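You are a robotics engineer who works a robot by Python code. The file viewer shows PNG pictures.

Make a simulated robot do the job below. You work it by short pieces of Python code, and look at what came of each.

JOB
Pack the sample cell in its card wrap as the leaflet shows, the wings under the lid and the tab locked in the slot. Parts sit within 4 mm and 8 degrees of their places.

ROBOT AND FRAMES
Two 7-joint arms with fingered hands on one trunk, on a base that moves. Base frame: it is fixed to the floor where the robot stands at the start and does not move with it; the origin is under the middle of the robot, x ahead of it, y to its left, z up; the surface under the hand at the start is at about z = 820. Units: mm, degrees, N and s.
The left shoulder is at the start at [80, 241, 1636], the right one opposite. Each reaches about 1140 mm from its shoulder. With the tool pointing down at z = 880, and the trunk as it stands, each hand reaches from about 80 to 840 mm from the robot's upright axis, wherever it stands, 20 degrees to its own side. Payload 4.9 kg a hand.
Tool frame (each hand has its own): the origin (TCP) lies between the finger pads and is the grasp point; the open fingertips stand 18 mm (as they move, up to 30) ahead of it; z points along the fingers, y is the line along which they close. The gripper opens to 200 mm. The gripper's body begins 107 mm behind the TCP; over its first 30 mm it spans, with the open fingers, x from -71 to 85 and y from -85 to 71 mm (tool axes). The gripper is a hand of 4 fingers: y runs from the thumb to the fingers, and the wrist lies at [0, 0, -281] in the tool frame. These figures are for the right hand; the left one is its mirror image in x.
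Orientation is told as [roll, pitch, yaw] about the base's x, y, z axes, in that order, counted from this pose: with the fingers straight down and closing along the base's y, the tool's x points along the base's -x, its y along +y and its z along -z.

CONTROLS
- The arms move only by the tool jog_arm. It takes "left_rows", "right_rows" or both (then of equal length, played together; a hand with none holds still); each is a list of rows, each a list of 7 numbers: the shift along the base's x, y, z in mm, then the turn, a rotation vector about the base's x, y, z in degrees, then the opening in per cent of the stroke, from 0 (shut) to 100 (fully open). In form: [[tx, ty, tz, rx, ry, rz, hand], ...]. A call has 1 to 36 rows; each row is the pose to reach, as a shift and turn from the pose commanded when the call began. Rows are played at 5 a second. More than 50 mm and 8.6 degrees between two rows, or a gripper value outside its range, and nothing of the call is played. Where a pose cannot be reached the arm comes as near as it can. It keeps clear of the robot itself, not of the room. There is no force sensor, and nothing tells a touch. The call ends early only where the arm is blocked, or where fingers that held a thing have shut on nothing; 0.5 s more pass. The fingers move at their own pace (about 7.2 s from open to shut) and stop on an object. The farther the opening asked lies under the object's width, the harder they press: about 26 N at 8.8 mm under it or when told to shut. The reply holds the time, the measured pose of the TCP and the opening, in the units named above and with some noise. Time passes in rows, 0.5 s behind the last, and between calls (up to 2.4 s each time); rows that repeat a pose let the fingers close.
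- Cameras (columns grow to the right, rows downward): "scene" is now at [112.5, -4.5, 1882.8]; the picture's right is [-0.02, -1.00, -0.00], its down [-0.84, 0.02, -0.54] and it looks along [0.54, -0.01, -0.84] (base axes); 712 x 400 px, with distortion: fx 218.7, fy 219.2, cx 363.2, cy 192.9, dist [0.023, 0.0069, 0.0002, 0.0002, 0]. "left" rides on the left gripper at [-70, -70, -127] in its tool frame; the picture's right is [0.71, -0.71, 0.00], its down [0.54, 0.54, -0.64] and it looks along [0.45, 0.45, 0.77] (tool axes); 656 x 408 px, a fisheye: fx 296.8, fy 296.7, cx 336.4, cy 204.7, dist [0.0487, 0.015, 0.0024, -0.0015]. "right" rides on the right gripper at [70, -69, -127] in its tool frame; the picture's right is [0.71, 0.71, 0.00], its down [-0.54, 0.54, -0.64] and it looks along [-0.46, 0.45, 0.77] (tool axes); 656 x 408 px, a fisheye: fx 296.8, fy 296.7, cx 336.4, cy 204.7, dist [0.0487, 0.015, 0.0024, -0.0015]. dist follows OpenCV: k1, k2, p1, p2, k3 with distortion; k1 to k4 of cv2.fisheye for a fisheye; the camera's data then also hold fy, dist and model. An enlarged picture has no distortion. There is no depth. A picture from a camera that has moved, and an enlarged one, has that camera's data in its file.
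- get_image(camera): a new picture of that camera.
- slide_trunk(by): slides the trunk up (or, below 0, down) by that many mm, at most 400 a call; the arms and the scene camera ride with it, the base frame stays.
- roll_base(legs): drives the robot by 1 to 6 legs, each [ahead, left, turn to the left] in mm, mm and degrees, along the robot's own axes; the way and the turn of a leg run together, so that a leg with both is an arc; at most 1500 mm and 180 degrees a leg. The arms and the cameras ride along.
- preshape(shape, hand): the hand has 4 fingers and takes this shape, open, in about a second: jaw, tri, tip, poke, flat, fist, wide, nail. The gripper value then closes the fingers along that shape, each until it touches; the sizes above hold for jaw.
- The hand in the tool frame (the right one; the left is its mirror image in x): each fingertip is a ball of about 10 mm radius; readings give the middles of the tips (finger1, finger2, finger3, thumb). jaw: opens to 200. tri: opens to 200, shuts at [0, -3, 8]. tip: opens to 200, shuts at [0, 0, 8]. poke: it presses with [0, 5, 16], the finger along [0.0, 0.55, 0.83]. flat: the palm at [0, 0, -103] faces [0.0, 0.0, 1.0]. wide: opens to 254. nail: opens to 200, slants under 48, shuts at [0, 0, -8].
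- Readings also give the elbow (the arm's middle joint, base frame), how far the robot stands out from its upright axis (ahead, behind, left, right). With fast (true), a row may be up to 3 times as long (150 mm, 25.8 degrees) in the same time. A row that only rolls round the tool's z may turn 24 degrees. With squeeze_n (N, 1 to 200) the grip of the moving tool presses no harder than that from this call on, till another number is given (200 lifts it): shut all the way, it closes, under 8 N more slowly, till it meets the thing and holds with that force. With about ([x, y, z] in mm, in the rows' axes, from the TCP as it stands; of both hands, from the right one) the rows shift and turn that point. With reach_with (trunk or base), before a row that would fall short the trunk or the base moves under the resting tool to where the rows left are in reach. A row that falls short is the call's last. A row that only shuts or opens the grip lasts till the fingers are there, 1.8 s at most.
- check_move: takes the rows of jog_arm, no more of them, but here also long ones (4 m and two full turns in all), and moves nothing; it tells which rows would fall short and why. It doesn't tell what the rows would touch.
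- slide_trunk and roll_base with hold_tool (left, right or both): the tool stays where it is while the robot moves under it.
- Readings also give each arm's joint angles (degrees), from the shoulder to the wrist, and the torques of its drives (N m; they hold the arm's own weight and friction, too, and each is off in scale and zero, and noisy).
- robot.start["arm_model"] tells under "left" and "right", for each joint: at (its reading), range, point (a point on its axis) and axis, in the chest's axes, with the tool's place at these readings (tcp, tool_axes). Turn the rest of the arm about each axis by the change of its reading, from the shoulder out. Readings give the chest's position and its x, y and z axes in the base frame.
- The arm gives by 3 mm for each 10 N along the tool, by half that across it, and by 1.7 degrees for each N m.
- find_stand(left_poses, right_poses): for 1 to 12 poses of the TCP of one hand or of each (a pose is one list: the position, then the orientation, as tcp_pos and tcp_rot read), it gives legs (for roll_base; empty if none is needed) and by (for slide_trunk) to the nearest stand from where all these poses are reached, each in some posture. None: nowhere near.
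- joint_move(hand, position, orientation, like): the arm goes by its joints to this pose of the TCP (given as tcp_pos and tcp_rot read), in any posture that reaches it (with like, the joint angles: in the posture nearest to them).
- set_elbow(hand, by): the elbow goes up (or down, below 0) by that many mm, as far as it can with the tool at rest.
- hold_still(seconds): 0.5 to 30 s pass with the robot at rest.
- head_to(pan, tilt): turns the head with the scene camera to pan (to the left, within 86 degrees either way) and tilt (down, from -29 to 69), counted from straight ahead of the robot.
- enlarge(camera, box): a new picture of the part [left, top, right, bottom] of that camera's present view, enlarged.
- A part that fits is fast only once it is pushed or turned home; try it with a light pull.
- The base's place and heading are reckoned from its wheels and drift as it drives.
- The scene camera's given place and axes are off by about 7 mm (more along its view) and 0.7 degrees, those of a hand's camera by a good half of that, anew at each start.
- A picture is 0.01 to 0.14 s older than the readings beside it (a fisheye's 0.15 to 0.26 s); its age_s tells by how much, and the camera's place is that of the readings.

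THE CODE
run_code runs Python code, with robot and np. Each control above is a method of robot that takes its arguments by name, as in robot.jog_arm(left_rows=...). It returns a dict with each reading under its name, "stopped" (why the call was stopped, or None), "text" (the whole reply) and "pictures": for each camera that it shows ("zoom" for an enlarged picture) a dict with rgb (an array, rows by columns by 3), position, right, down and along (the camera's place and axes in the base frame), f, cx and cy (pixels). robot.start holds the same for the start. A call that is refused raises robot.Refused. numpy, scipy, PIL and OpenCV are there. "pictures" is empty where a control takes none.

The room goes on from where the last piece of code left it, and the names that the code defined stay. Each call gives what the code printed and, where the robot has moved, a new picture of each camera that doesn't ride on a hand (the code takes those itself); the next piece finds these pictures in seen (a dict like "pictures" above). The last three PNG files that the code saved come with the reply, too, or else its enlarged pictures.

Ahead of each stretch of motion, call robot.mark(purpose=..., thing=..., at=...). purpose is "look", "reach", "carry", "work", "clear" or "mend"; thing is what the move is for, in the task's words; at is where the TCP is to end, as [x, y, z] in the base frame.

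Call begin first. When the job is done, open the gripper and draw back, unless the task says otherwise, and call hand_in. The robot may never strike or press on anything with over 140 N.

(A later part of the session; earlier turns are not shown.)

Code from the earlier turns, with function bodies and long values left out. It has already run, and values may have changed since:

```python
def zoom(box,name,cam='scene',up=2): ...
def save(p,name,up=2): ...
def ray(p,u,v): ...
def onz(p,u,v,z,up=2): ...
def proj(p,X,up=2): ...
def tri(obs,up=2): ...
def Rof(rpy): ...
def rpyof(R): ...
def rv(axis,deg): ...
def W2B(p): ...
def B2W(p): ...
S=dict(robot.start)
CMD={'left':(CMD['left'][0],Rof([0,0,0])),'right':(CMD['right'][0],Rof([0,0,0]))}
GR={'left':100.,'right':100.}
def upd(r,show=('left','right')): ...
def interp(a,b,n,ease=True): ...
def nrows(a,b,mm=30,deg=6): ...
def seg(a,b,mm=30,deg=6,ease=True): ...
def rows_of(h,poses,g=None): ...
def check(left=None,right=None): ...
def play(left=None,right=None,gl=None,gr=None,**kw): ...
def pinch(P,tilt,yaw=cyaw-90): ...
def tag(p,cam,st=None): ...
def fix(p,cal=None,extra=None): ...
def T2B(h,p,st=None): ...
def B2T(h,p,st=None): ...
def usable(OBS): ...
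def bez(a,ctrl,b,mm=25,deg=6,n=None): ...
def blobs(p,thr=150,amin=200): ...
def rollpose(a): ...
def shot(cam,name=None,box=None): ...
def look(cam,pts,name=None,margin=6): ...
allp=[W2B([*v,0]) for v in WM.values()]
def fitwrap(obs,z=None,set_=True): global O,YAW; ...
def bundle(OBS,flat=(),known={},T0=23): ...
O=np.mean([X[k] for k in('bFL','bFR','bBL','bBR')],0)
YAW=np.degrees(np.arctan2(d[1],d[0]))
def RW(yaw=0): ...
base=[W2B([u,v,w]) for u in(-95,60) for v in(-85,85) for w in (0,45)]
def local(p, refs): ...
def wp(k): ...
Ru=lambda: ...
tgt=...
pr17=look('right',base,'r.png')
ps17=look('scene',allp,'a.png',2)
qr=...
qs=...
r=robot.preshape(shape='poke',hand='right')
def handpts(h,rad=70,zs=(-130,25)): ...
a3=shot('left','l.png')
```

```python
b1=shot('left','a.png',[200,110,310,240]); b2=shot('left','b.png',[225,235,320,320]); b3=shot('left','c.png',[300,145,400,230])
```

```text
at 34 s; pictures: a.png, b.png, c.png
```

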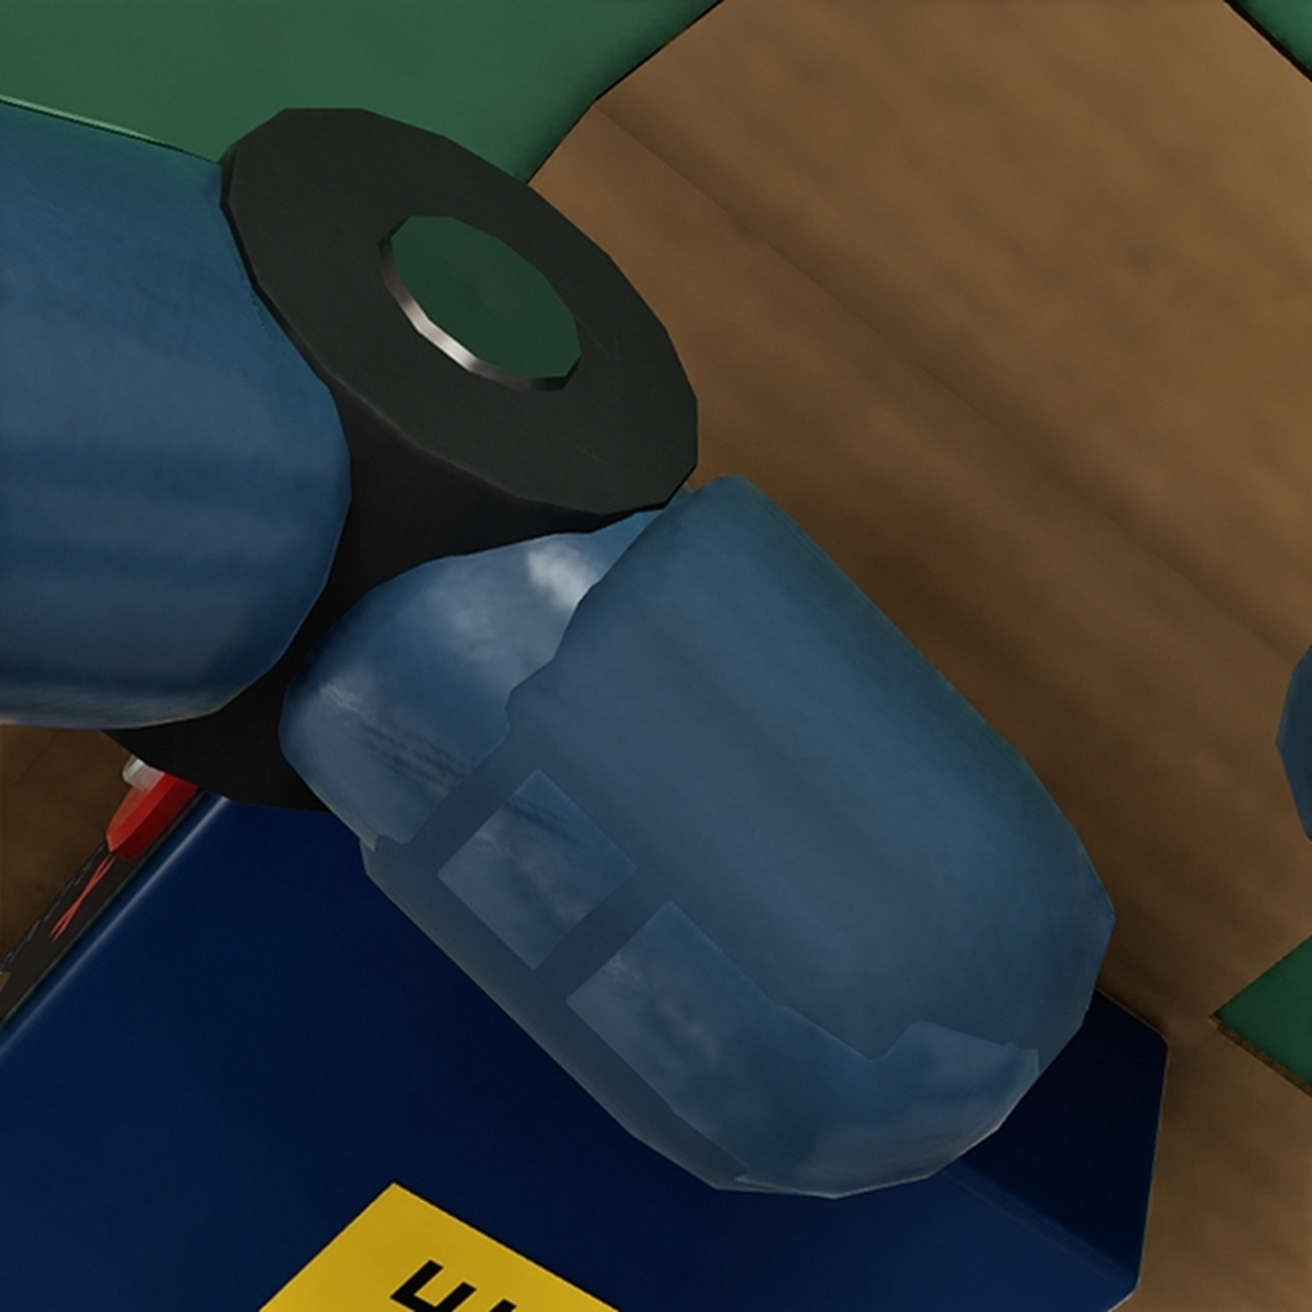

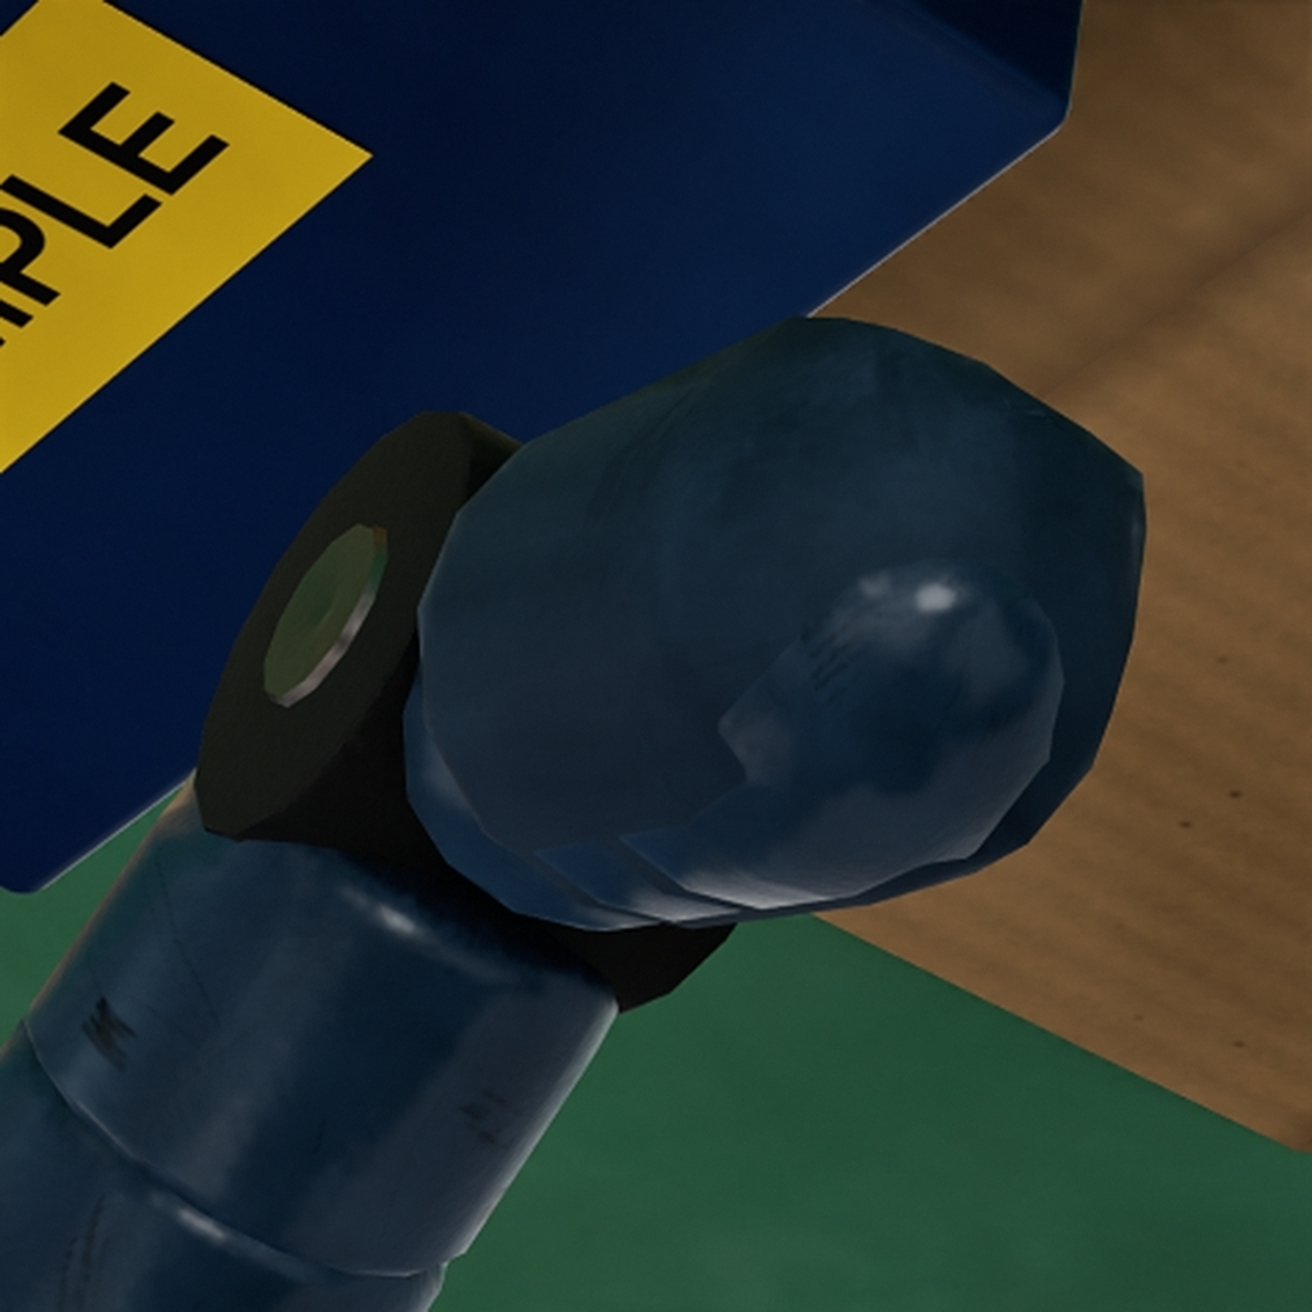

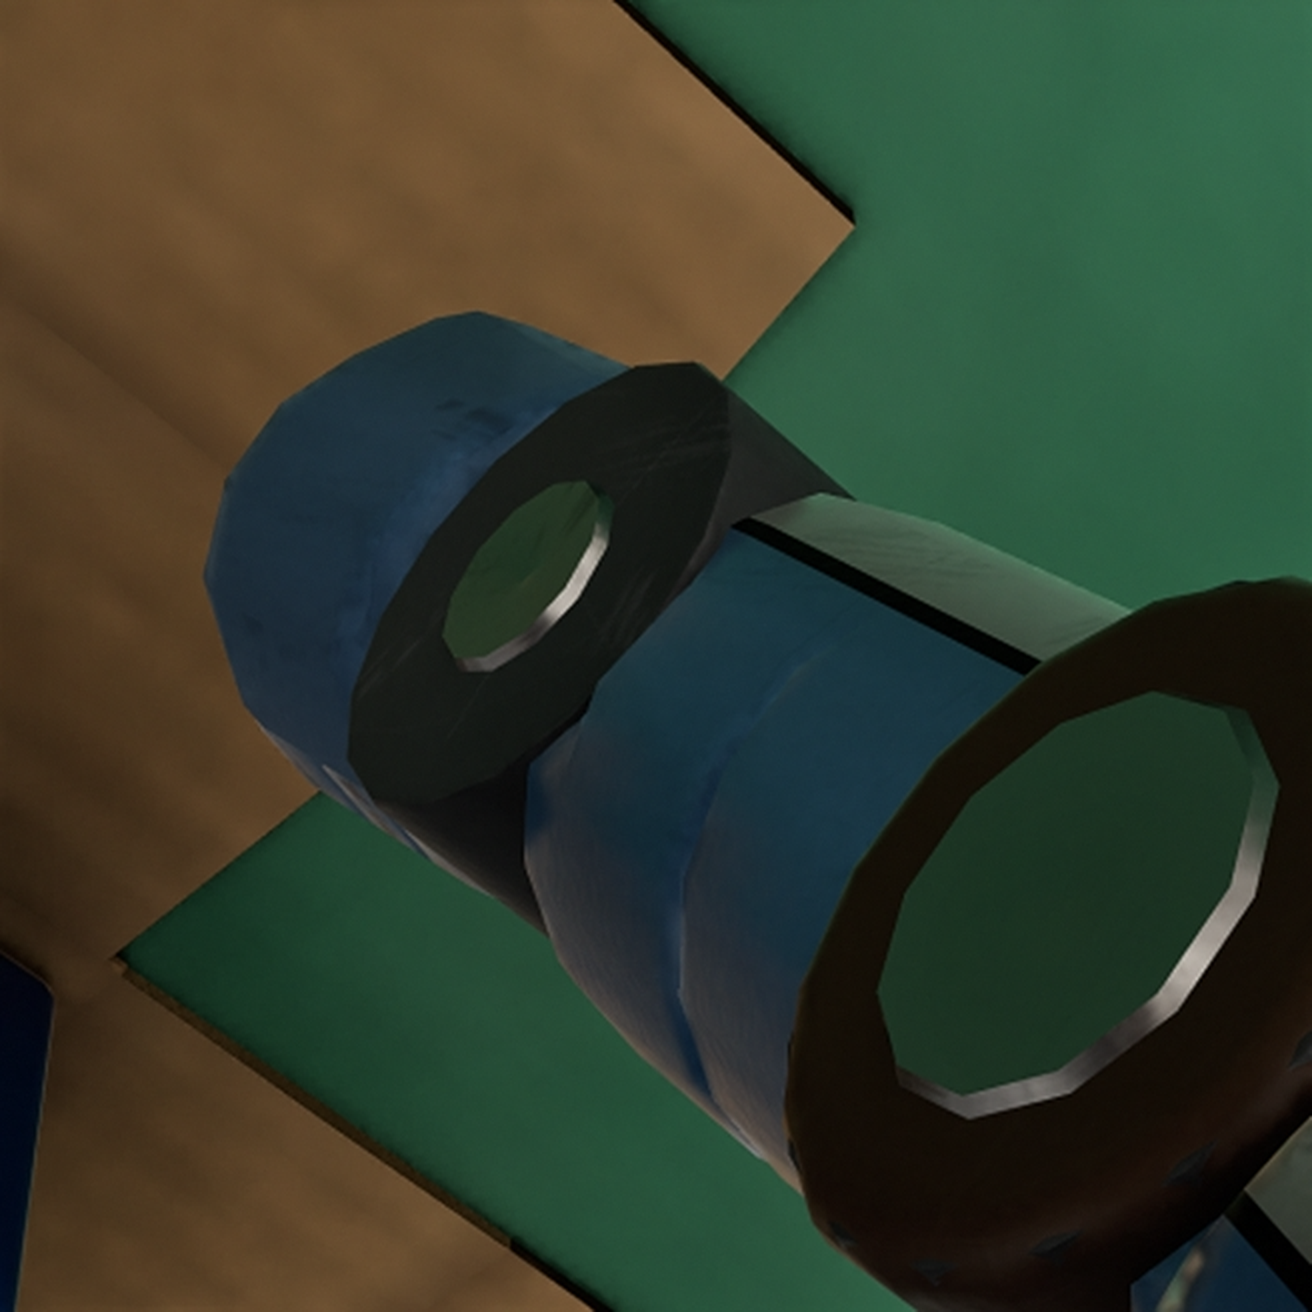

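```python
def tray(p,u,v,h='left'):
    o,d=ray(fix(p),(u+.5)/2-.5,(v+.5)/2-.5); return B2T(h,o),Rof(S[h+'_tcp_rot']).T@d
def tplane(p,u,v,ax,val,h='left'):
    o,d=tray(p,u,v,h); return o+d*(val-o[ax])/d[ax]
for hw in (4,5,6,7,8): print(hw,tplane(b2,795,318,0,-hw),tplane(b2,1143,475,0,hw),'| f1',tplane(b1,1115,912,1,-hw))
print('mid of nail',tplane(b2,985,362,0,0))
for hw in (10.5,11.5,12.5): print('pin',hw,tplane(b2,322,610,0,-hw),tplane(b1,487,298,1,-hw),'thumb DIP',tplane(b3,522,570,0,-hw),'thumb PIP',tplane(b3,1068,893,0,-hw-2.5),'f1 PIP',tplane(a3,249,226,1,-hw-1.5))
for uv in ((480,311),(440,318),(355,355),(280,405),(226,482),(203,575),(245,705)):
    print(uv,[tplane(b3,*uv,0,x) for x in(-6.5,0)])
print([proj(fix(b),T2B('left',S['left_fingertips'][i])) for b,i in((b1,0),(b2,1),(b3,3))],b1['f'],b2['f'],b3['f'])
print('thick',onz(fix(b3),855,227,O[2]),[onz(fix(b3),855,211,O[2]-t) for t in(1.5,2,2.5,3)])
```

```text
4 [ -4.   36.8 -21.8] [  4.   22.6 -33.3] | f1 [-24.4  -4.  -28.5]
5 [ -5.   35.2 -23.4] [  5.   23.9 -32. ] | f1 [-25.   -5.  -29.9]
6 [ -6.   33.5 -25. ] [  6.   25.2 -30.8] | f1 [-25.7  -6.  -31.3]
7 [ -7.   31.8 -26.6] [  7.   26.5 -29.5] | f1 [-26.3  -7.  -32.8]
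8 [ -8.   30.1 -28.2] [  8.   27.8 -28.3] | f1 [-27.   -8.  -34.2]
mid of nail [  0.   28.5 -26.7]
pin 10.5 [-10.5  59.4 -28.1] [-60.  -10.5 -29. ] thumb DIP [-10.5 -14.8 -12.1] thumb PIP [-13.  -36.1 -49.7] f1 PIP [-91.  -12.  -55.7]
pin 11.5 [-11.5  57.1 -29.8] [-60.1 -11.5 -30.6] thumb DIP [-11.5 -15.7 -14.1] thumb PIP [-14.  -36.7 -51.1] f1 PIP [-90.6 -13.  -56.9]
pin 12.5 [-12.5  54.9 -31.5] [-60.2 -12.5 -32.2] thumb DIP [-12.5 -16.7 -16. ] thumb PIP [-15.  -37.4 -52.4] f1 PIP [-90.1 -14.  -58. ]
(480, 311) [array([-6.5, -8.6, 16.9]), array([ 0. , -2. , 31.8])]
(440, 318) [array([-6.5, -6.1, 19.1]), array([ 0. ,  0.7, 34.3])]
(355, 355) [array([-6.5, -0.7, 22.3]), array([ 0. ,  6.7, 37.8])]
(280, 405) [array([-6.5,  4.3, 23.6]), array([ 0. , 12.3, 39.4])]
(226, 482) [array([-6.5,  7.8, 21. ]), array([ 0. , 16.1, 36.5])]
(203, 575) [array([-6.5,  8.8, 14.8]), array([ 0. , 17.2, 29.6])]
(245, 705) [array([-6.5,  5.1,  2. ]), array([ 0. , 13.2, 15.4])]
[array([[820.2, 979. ]]), array([[859.8, 697.8]]), array([[421.1, 645.6]])] 1374.8 1854.0 1904.5
thick [675.5 -59.9 822. ] [array([675.3, -59.6, 820.5]), array([675.6, -59.8, 820. ]), array([675.8, -59.9, 819.5]), array([676.1, -60. , 819. ])]
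at 34 s; pictures: none, as the robot has not moved
```

```python
r=robot.preshape(shape='nail',hand='left'); upd(r,['left']); GR['left']=100
a3=shot('left','l.png'); a1=look('scene',handpts('left',130),'a.png',2)
a2=look('left',[T2B('left',np.array(S['left_fingertips'][1])+d) for d in ([20,20,20],[-20,-20,-20],[20,-20,-20],[-20,20,20])],'b.png')
```

```text
t 34.9 stopped: None
left pos [631.3, -61.3, 924.7] rot [-0.1, -0.1, -170.1] w 188.2 err [-0.1  0.1  0.9]
  tips [[-141.6, -0.5, -10.4], [0.1, 105.2, 9.2], [139.1, 0.5, -7.0], [-1.0, -108.3, 8.0]]
  q [-4.6, 12.2, -12.4, 83.8, 2.5, -95.5, -72.8] tau [2.47, 14.7, 3.98, 12.29, 0.07, -0.12, -0.56] elbow [219.2, -9.5, 1207.8]
at 35 s; pictures: scene, l.png, a.png, b.png
```

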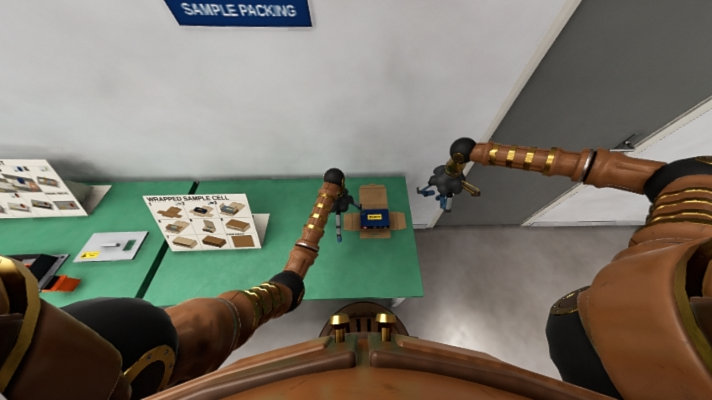

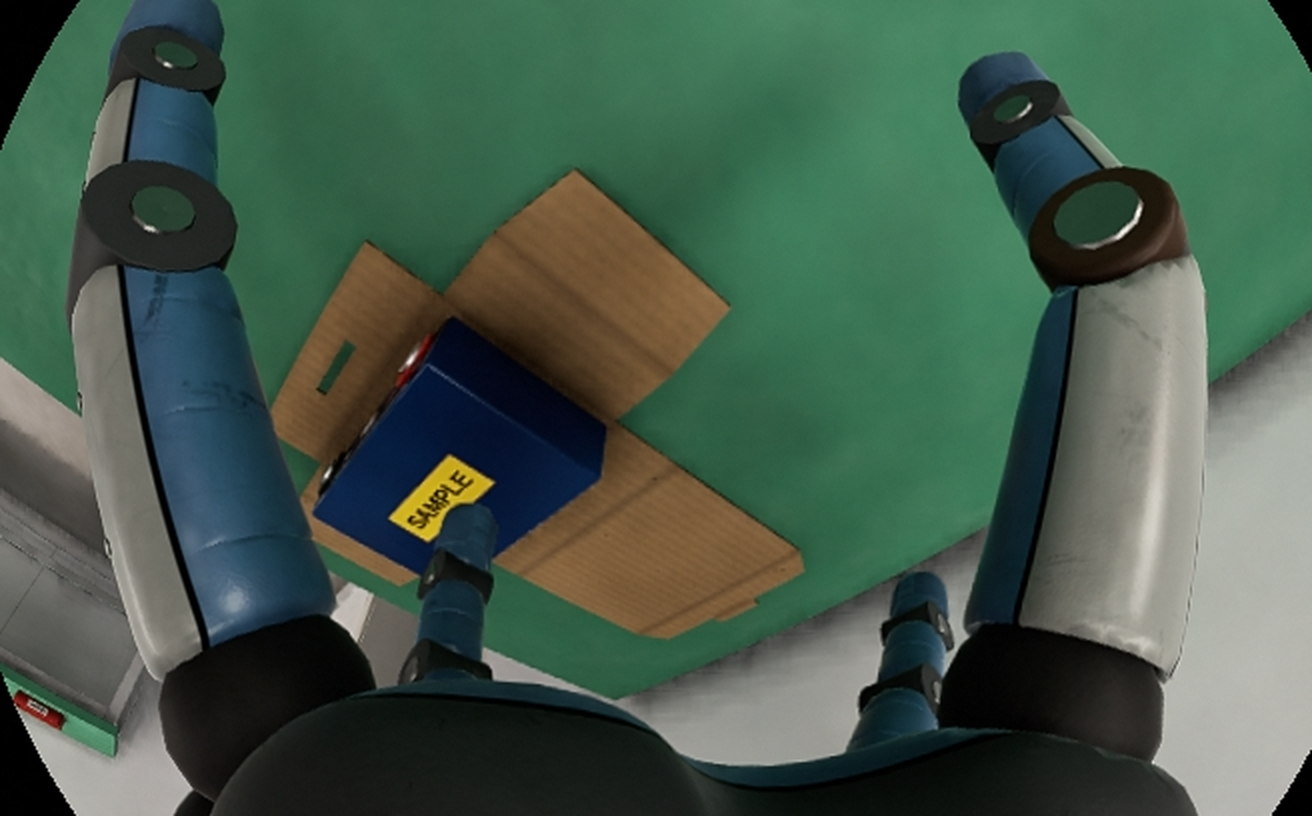

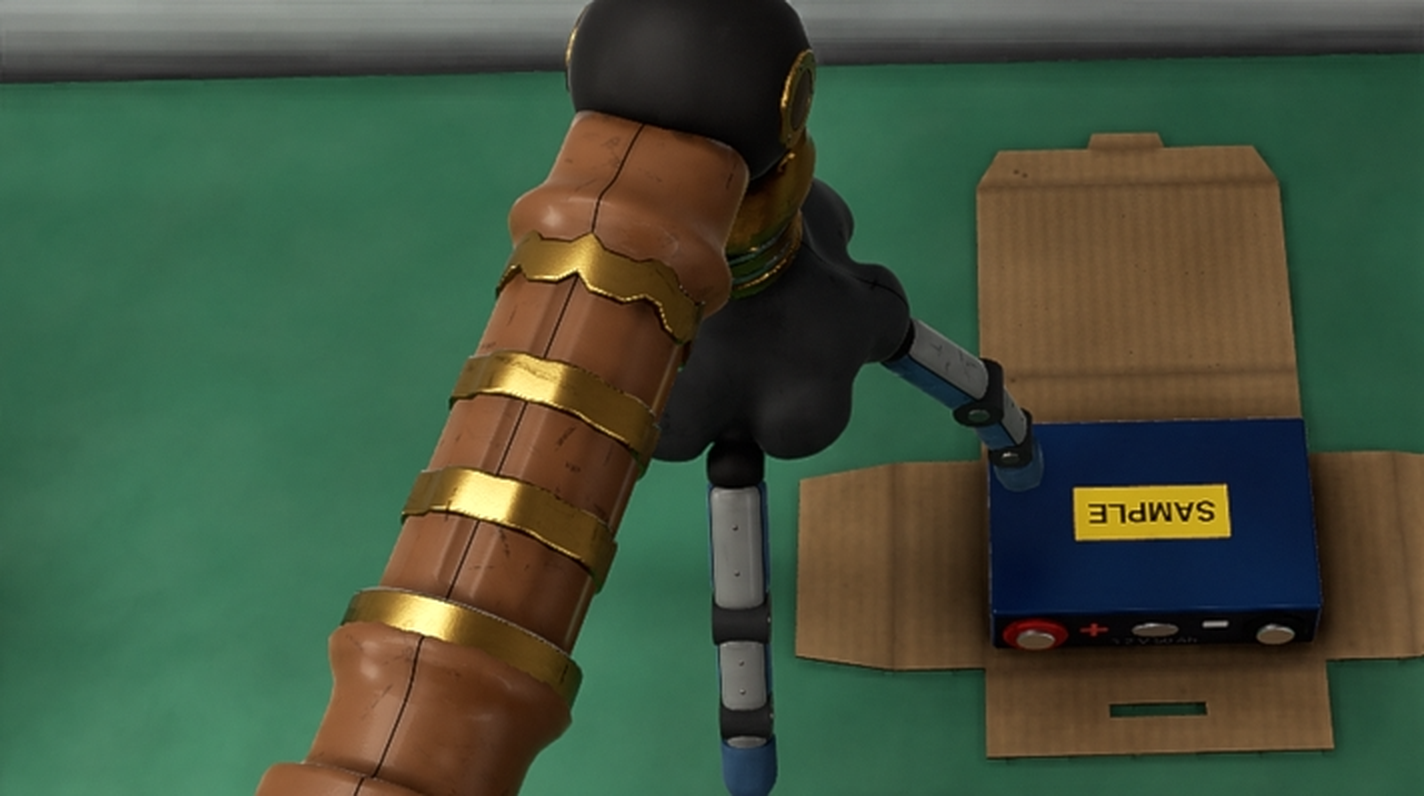

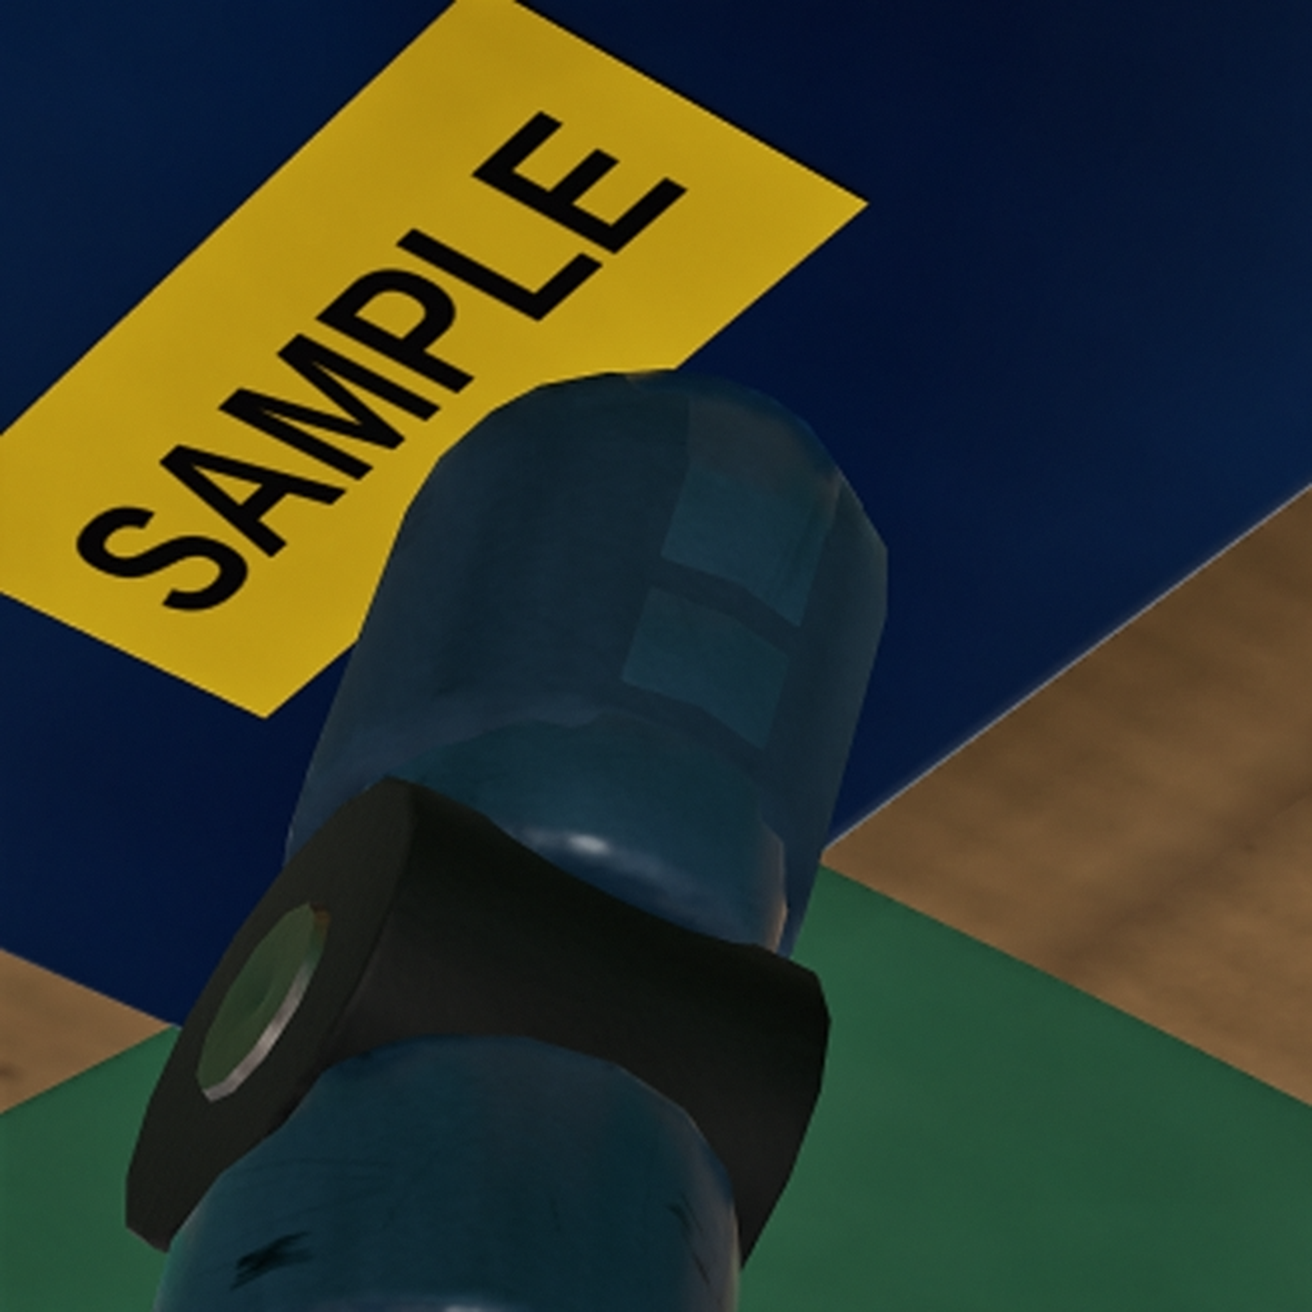

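```python
U=lambda: Ru()@np.array([1.,0,0]); V=lambda: Ru()@np.array([0,1.,0])
def Rside(h,tilt,yaw=0):
    # tool y points inward; tilt>0 leans the wrist outward
    s=1 if h=='left' else -1
    return rv([0,0,1],yaw)@rv(U(),-s*tilt)@RW(180 if h=='left' else 0)
tgt=(W2B([0,158,32]),Rside('left',10))
n=26
path=interp(CMD['left'],tgt,n)
robot.mark(purpose='reach',thing='left wing',at=list(W2B([0,155,8])))
play(left=path,gl=22,squeeze_n=5)
print([B2W(T2B('left',t)) for t in S['left_fingertips']])
a3=shot('left','l.png'); a1=look('scene',handpts('left',90),'a.png',2)
a2=look('left',handpts('left',40,(-30,20)),'b.png')
```

```text
t 40.6 stopped: None
left pos [635.0, -77.7, 854.9] rot [9.8, -0.2, -170.2] w 43.0 err [ 0.6 -2.3  0.9]
  tips [[-144.5, -0.1, -11.2], [-0.2, 30.7, -8.2], [142.5, 0.2, -10.5], [0.7, -31.9, -8.1]]
  q [-3.3, 12.1, -10.3, 73.5, 11.8, -83.3, -77.7] tau [1.87, 14.03, 4.3, 12.19, 0.6, 0.05, -0.52] elbow [214.6, -7.3, 1208.2]
[array([-144.3,  157.7,   44.4]), array([  0. , 126.8,  46.2]), array([142.7, 157.1,  42.8]), array([  0.9, 188.4,  35.5])]
at 41 s; pictures: scene, l.png, a.png, b.png
```

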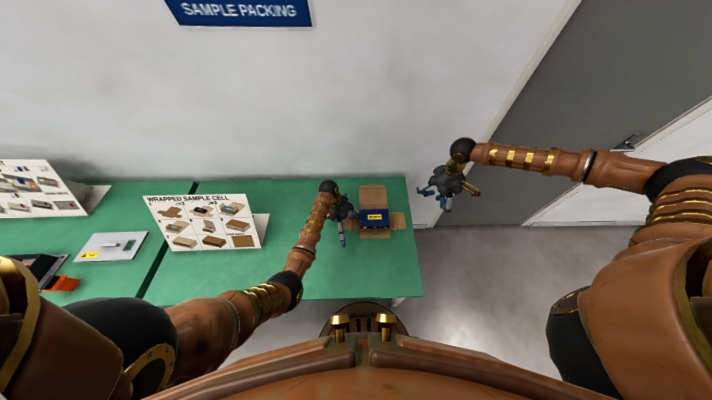

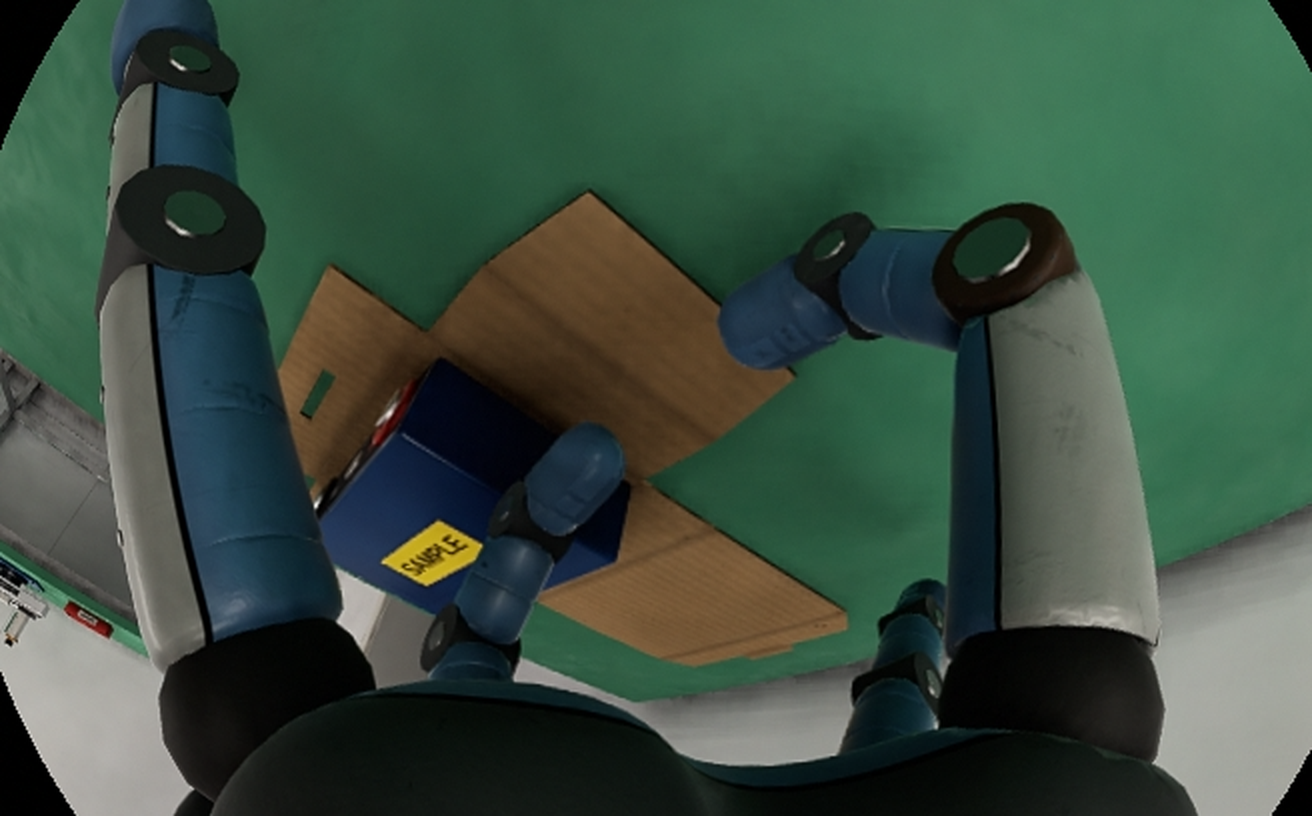

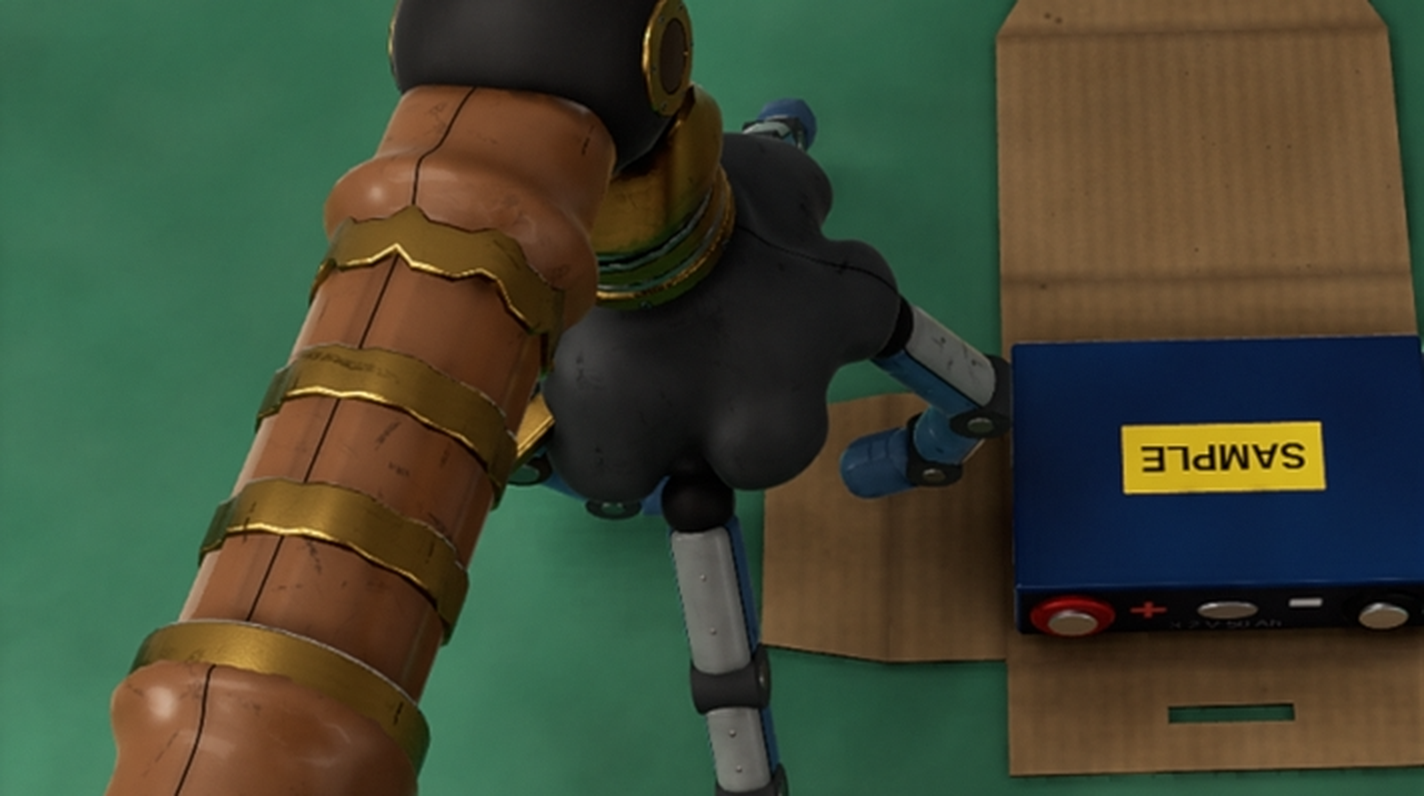

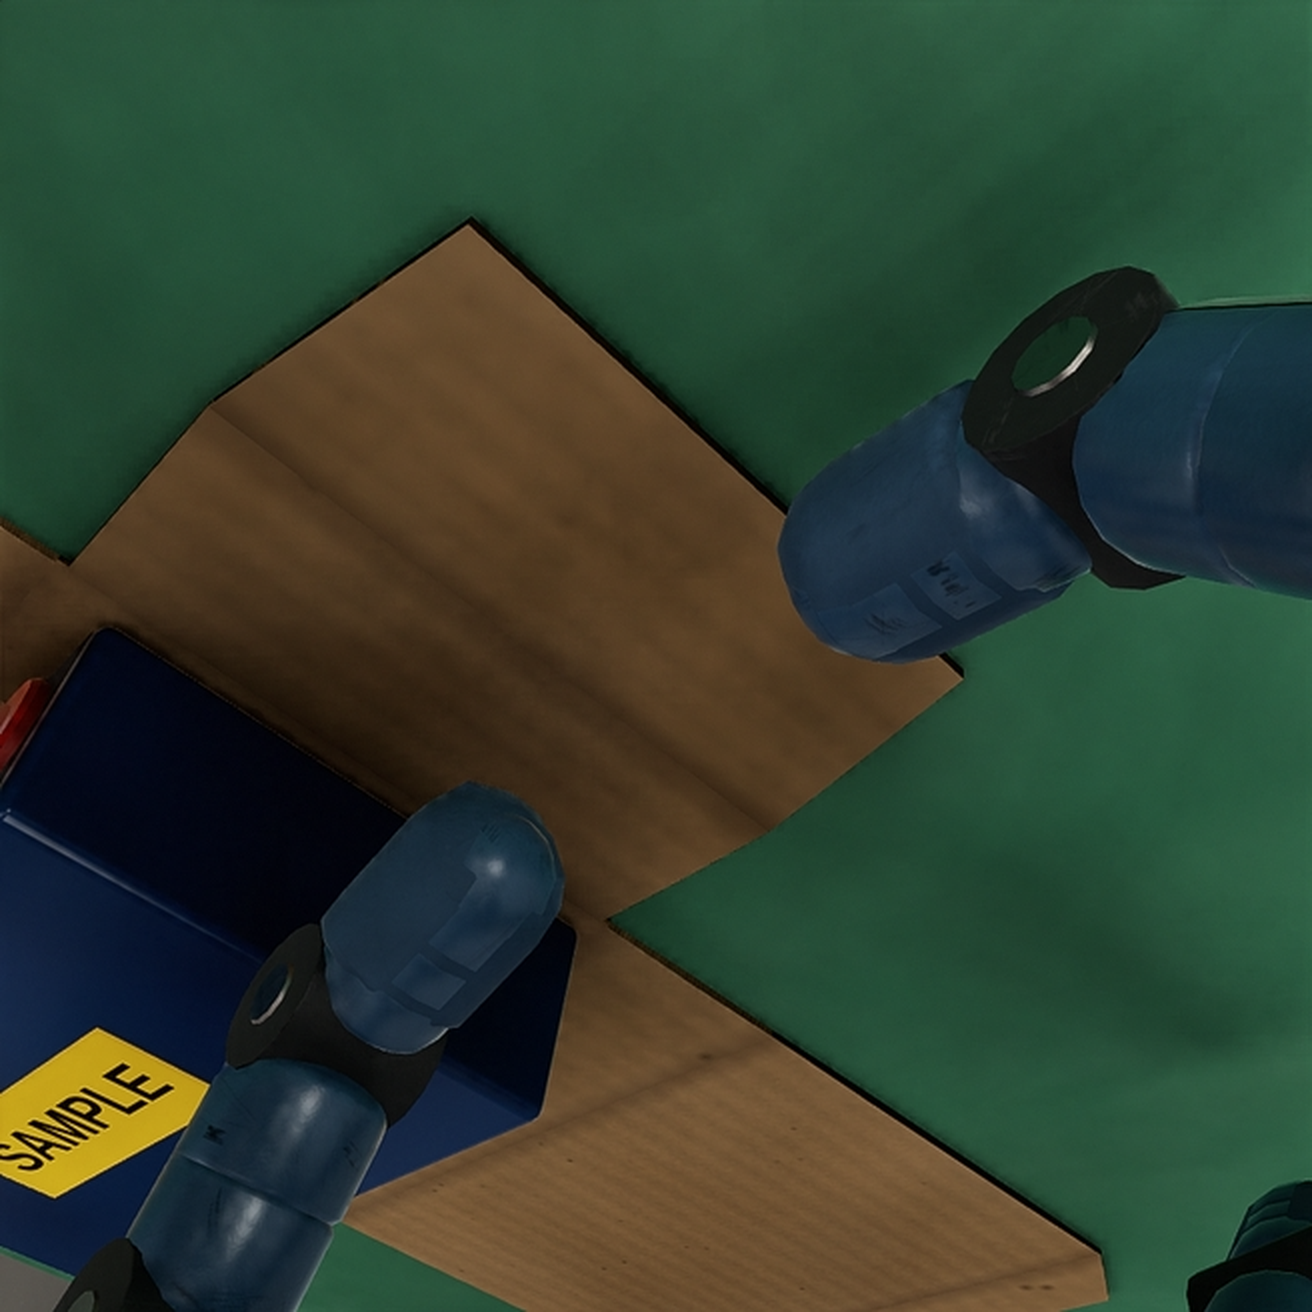

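```python
print('thumb DIP',tplane(a2,1053,353,0,-11.5),'PIP',tplane(a3,990,248,0,-14),'f2 DIP',tplane(a2,270,993,0,-11.5),'PIP',tplane(a3,436,637,0,-13))
print(B2W(onz(fix(a2),468,226,O[2])),B2W(onz(fix(a2),963,679,O[2])),B2W(onz(fix(a2),608,920,O[2])),B2W(onz(fix(a2),68,565,O[2])))
f2=T2B('left',[0,40,-12])
c1=look('scene',[f2+d for d in([30,30,30],[-30,-30,-30])],'a.png',0)
c2=look('left',[T2B('left',np.array([0,28,-6])+d) for d in ([14,14,14],[-14,-14,-14],[14,-14,-14],[-14,14,14],[-14,-14,14])],'b.png',0)
c3=shot('right','r.png')
```

```text
thumb DIP [-11.5 -57.3 -16.1] PIP [-14.  -78.8 -51.6] f2 DIP [-11.5  54.1 -17.1] PIP [-13.   76.  -51.3]
[-45.1 165.2   0. ] [ 43.7 165.4   0. ] [52.2 81.8  0. ] [-53.1  81.1   0. ]
at 41 s; pictures: a.png, b.png, r.png
```

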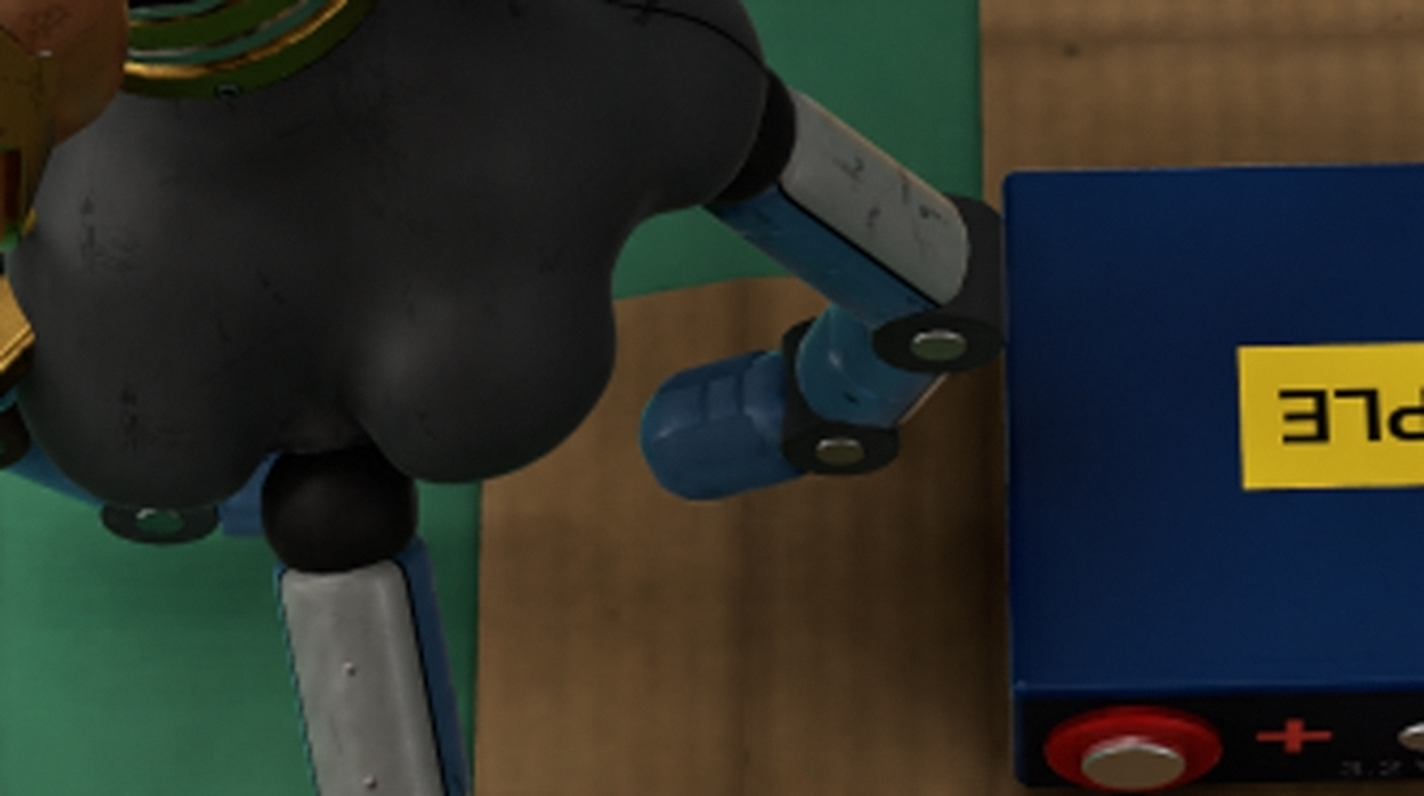

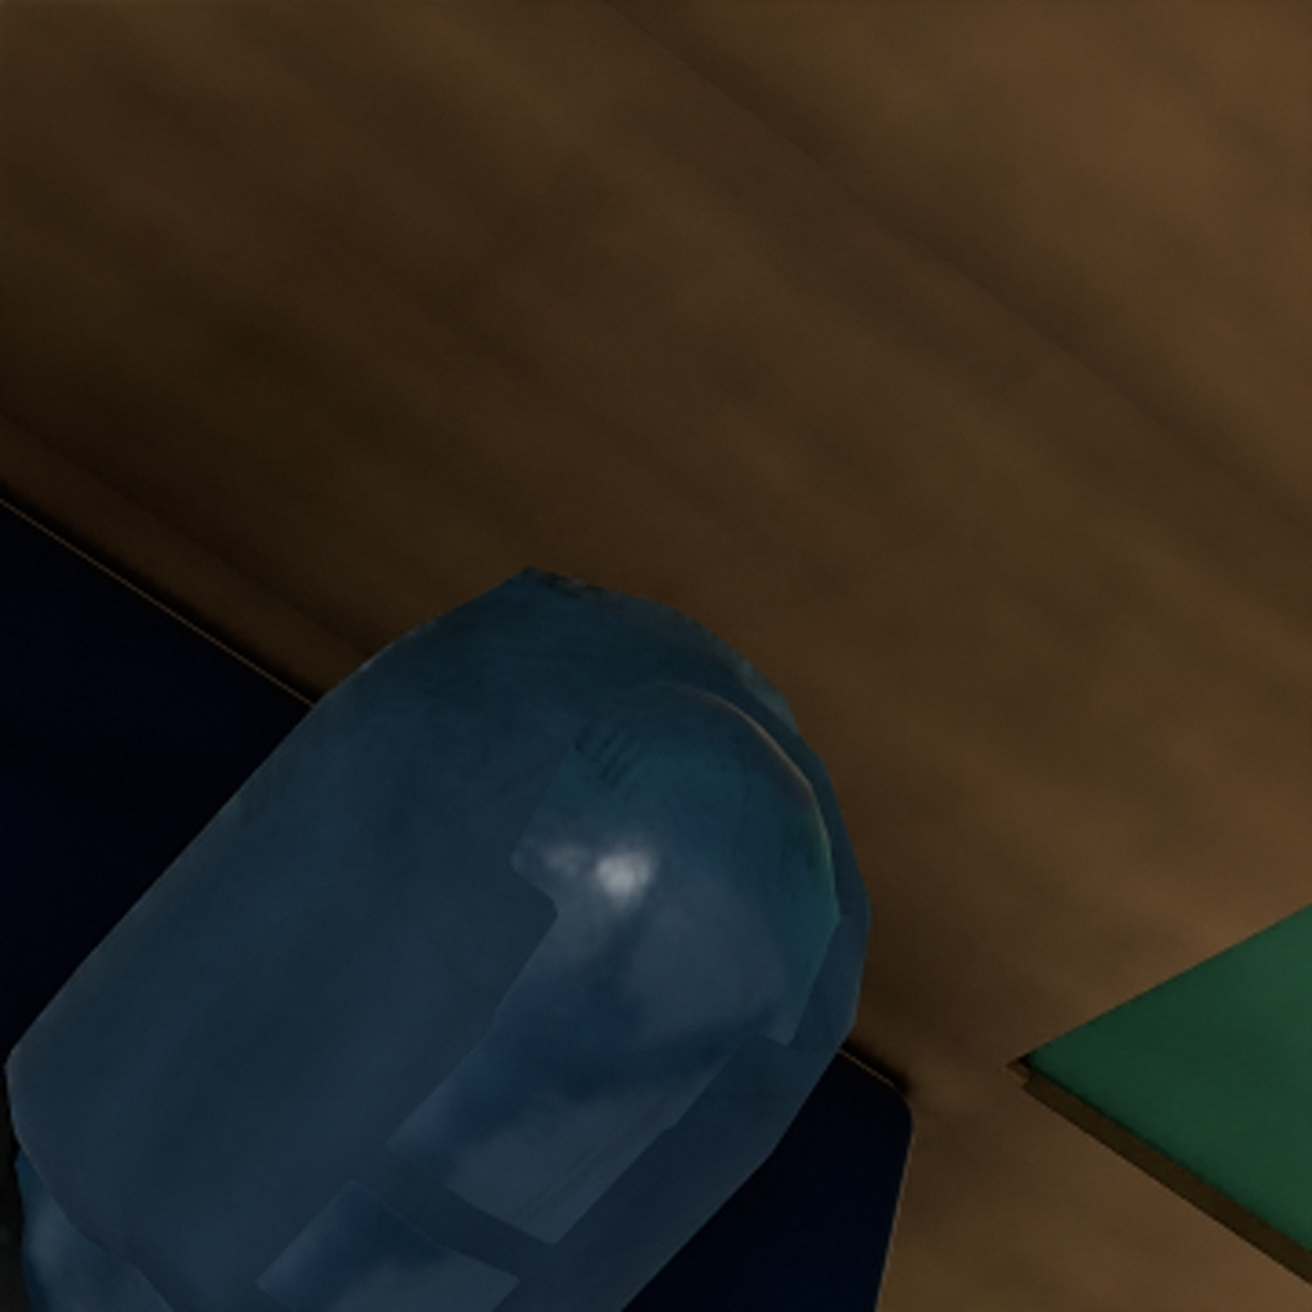

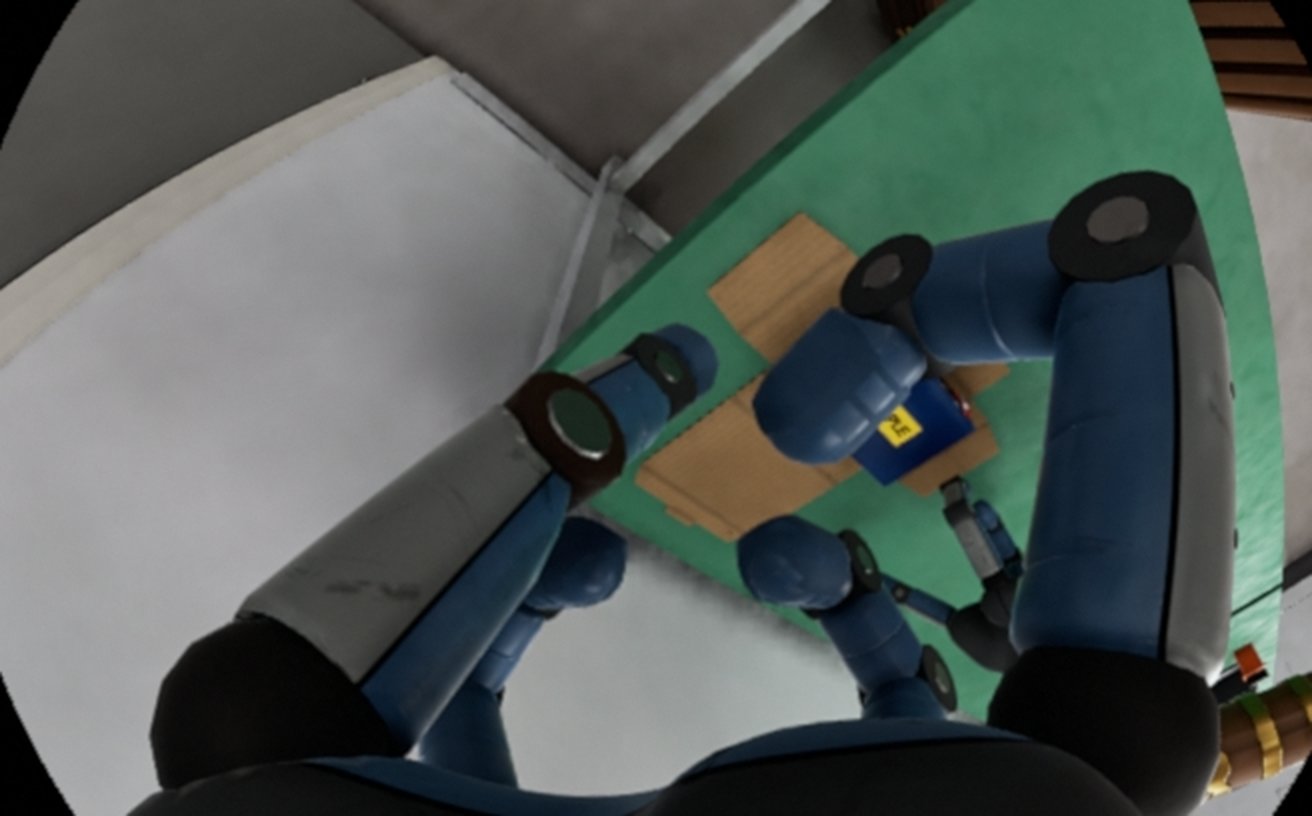

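```python
TH=np.array([0,-31.6,-8.1])
def tp(P,R,tip): return (W2B(P)-R@np.array(tip,float),R)
def tips(h): return [B2W(T2B(h,t)) for t in S[h+'_fingertips']]
R5=Rside('left',5)
play(left=seg(CMD['left'],tp([0,181,10],R5,TH),mm=6)); print(tips('left'))
d1=look('left',handpts('left',40,(-30,20)),'a.png')
play(left=seg(CMD['left'],tp([0,181,6.5],R5,TH),mm=2)); print(tips('left'))
d2=look('left',handpts('left',40,(-30,20)),'b.png')
```

```text
t 42.1 stopped: None
left pos [636.7, -83.9, 827.1] rot [5.4, -0.2, -170.1] w 42.6 err [0.7 0.5 0.4]
  tips [[-144.5, -0.1, -11.2], [0.1, 29.6, -8.1], [142.5, 0.2, -10.5], [0.7, -31.9, -8.1]]
  q [-5.5, 14.0, -11.9, 67.7, 8.2, -79.8, -74.1] tau [1.42, 14.06, 3.47, 11.53, 1.23, 0.32, -0.48] elbow [230.3, -12.0, 1209.9]
[array([-143.7,  150.2,   16.7]), array([  1. , 120.5,  16. ]), array([143.3, 150.2,  15.1]), array([  1.5, 181.7,  10.2])]
t 42.8 stopped: None
left pos [636.9, -83.3, 824.9] rot [5.9, -0.2, -170.3] w 43.6 err [0.9 1.1 1.7]
  tips [[-144.5, -0.1, -11.2], [-0.4, 31.4, -9.1], [142.5, 0.2, -10.5], [0.7, -31.9, -8.1]]
  q [-5.4, 14.0, -11.8, 67.3, 8.6, -79.3, -74.5] tau [-0.26, 12.96, 1.53, 10.27, 1.65, 0.55, -0.53] elbow [224.4, -7.5, 1212.9]
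[array([-143.3,  151.4,   14.5]), array([  0.7, 119.5,  15.2]), array([143.6, 150.3,  12.9]), array([  1.9, 182.3,   7.7])]
at 43 s; pictures: scene, a.png, b.png
```

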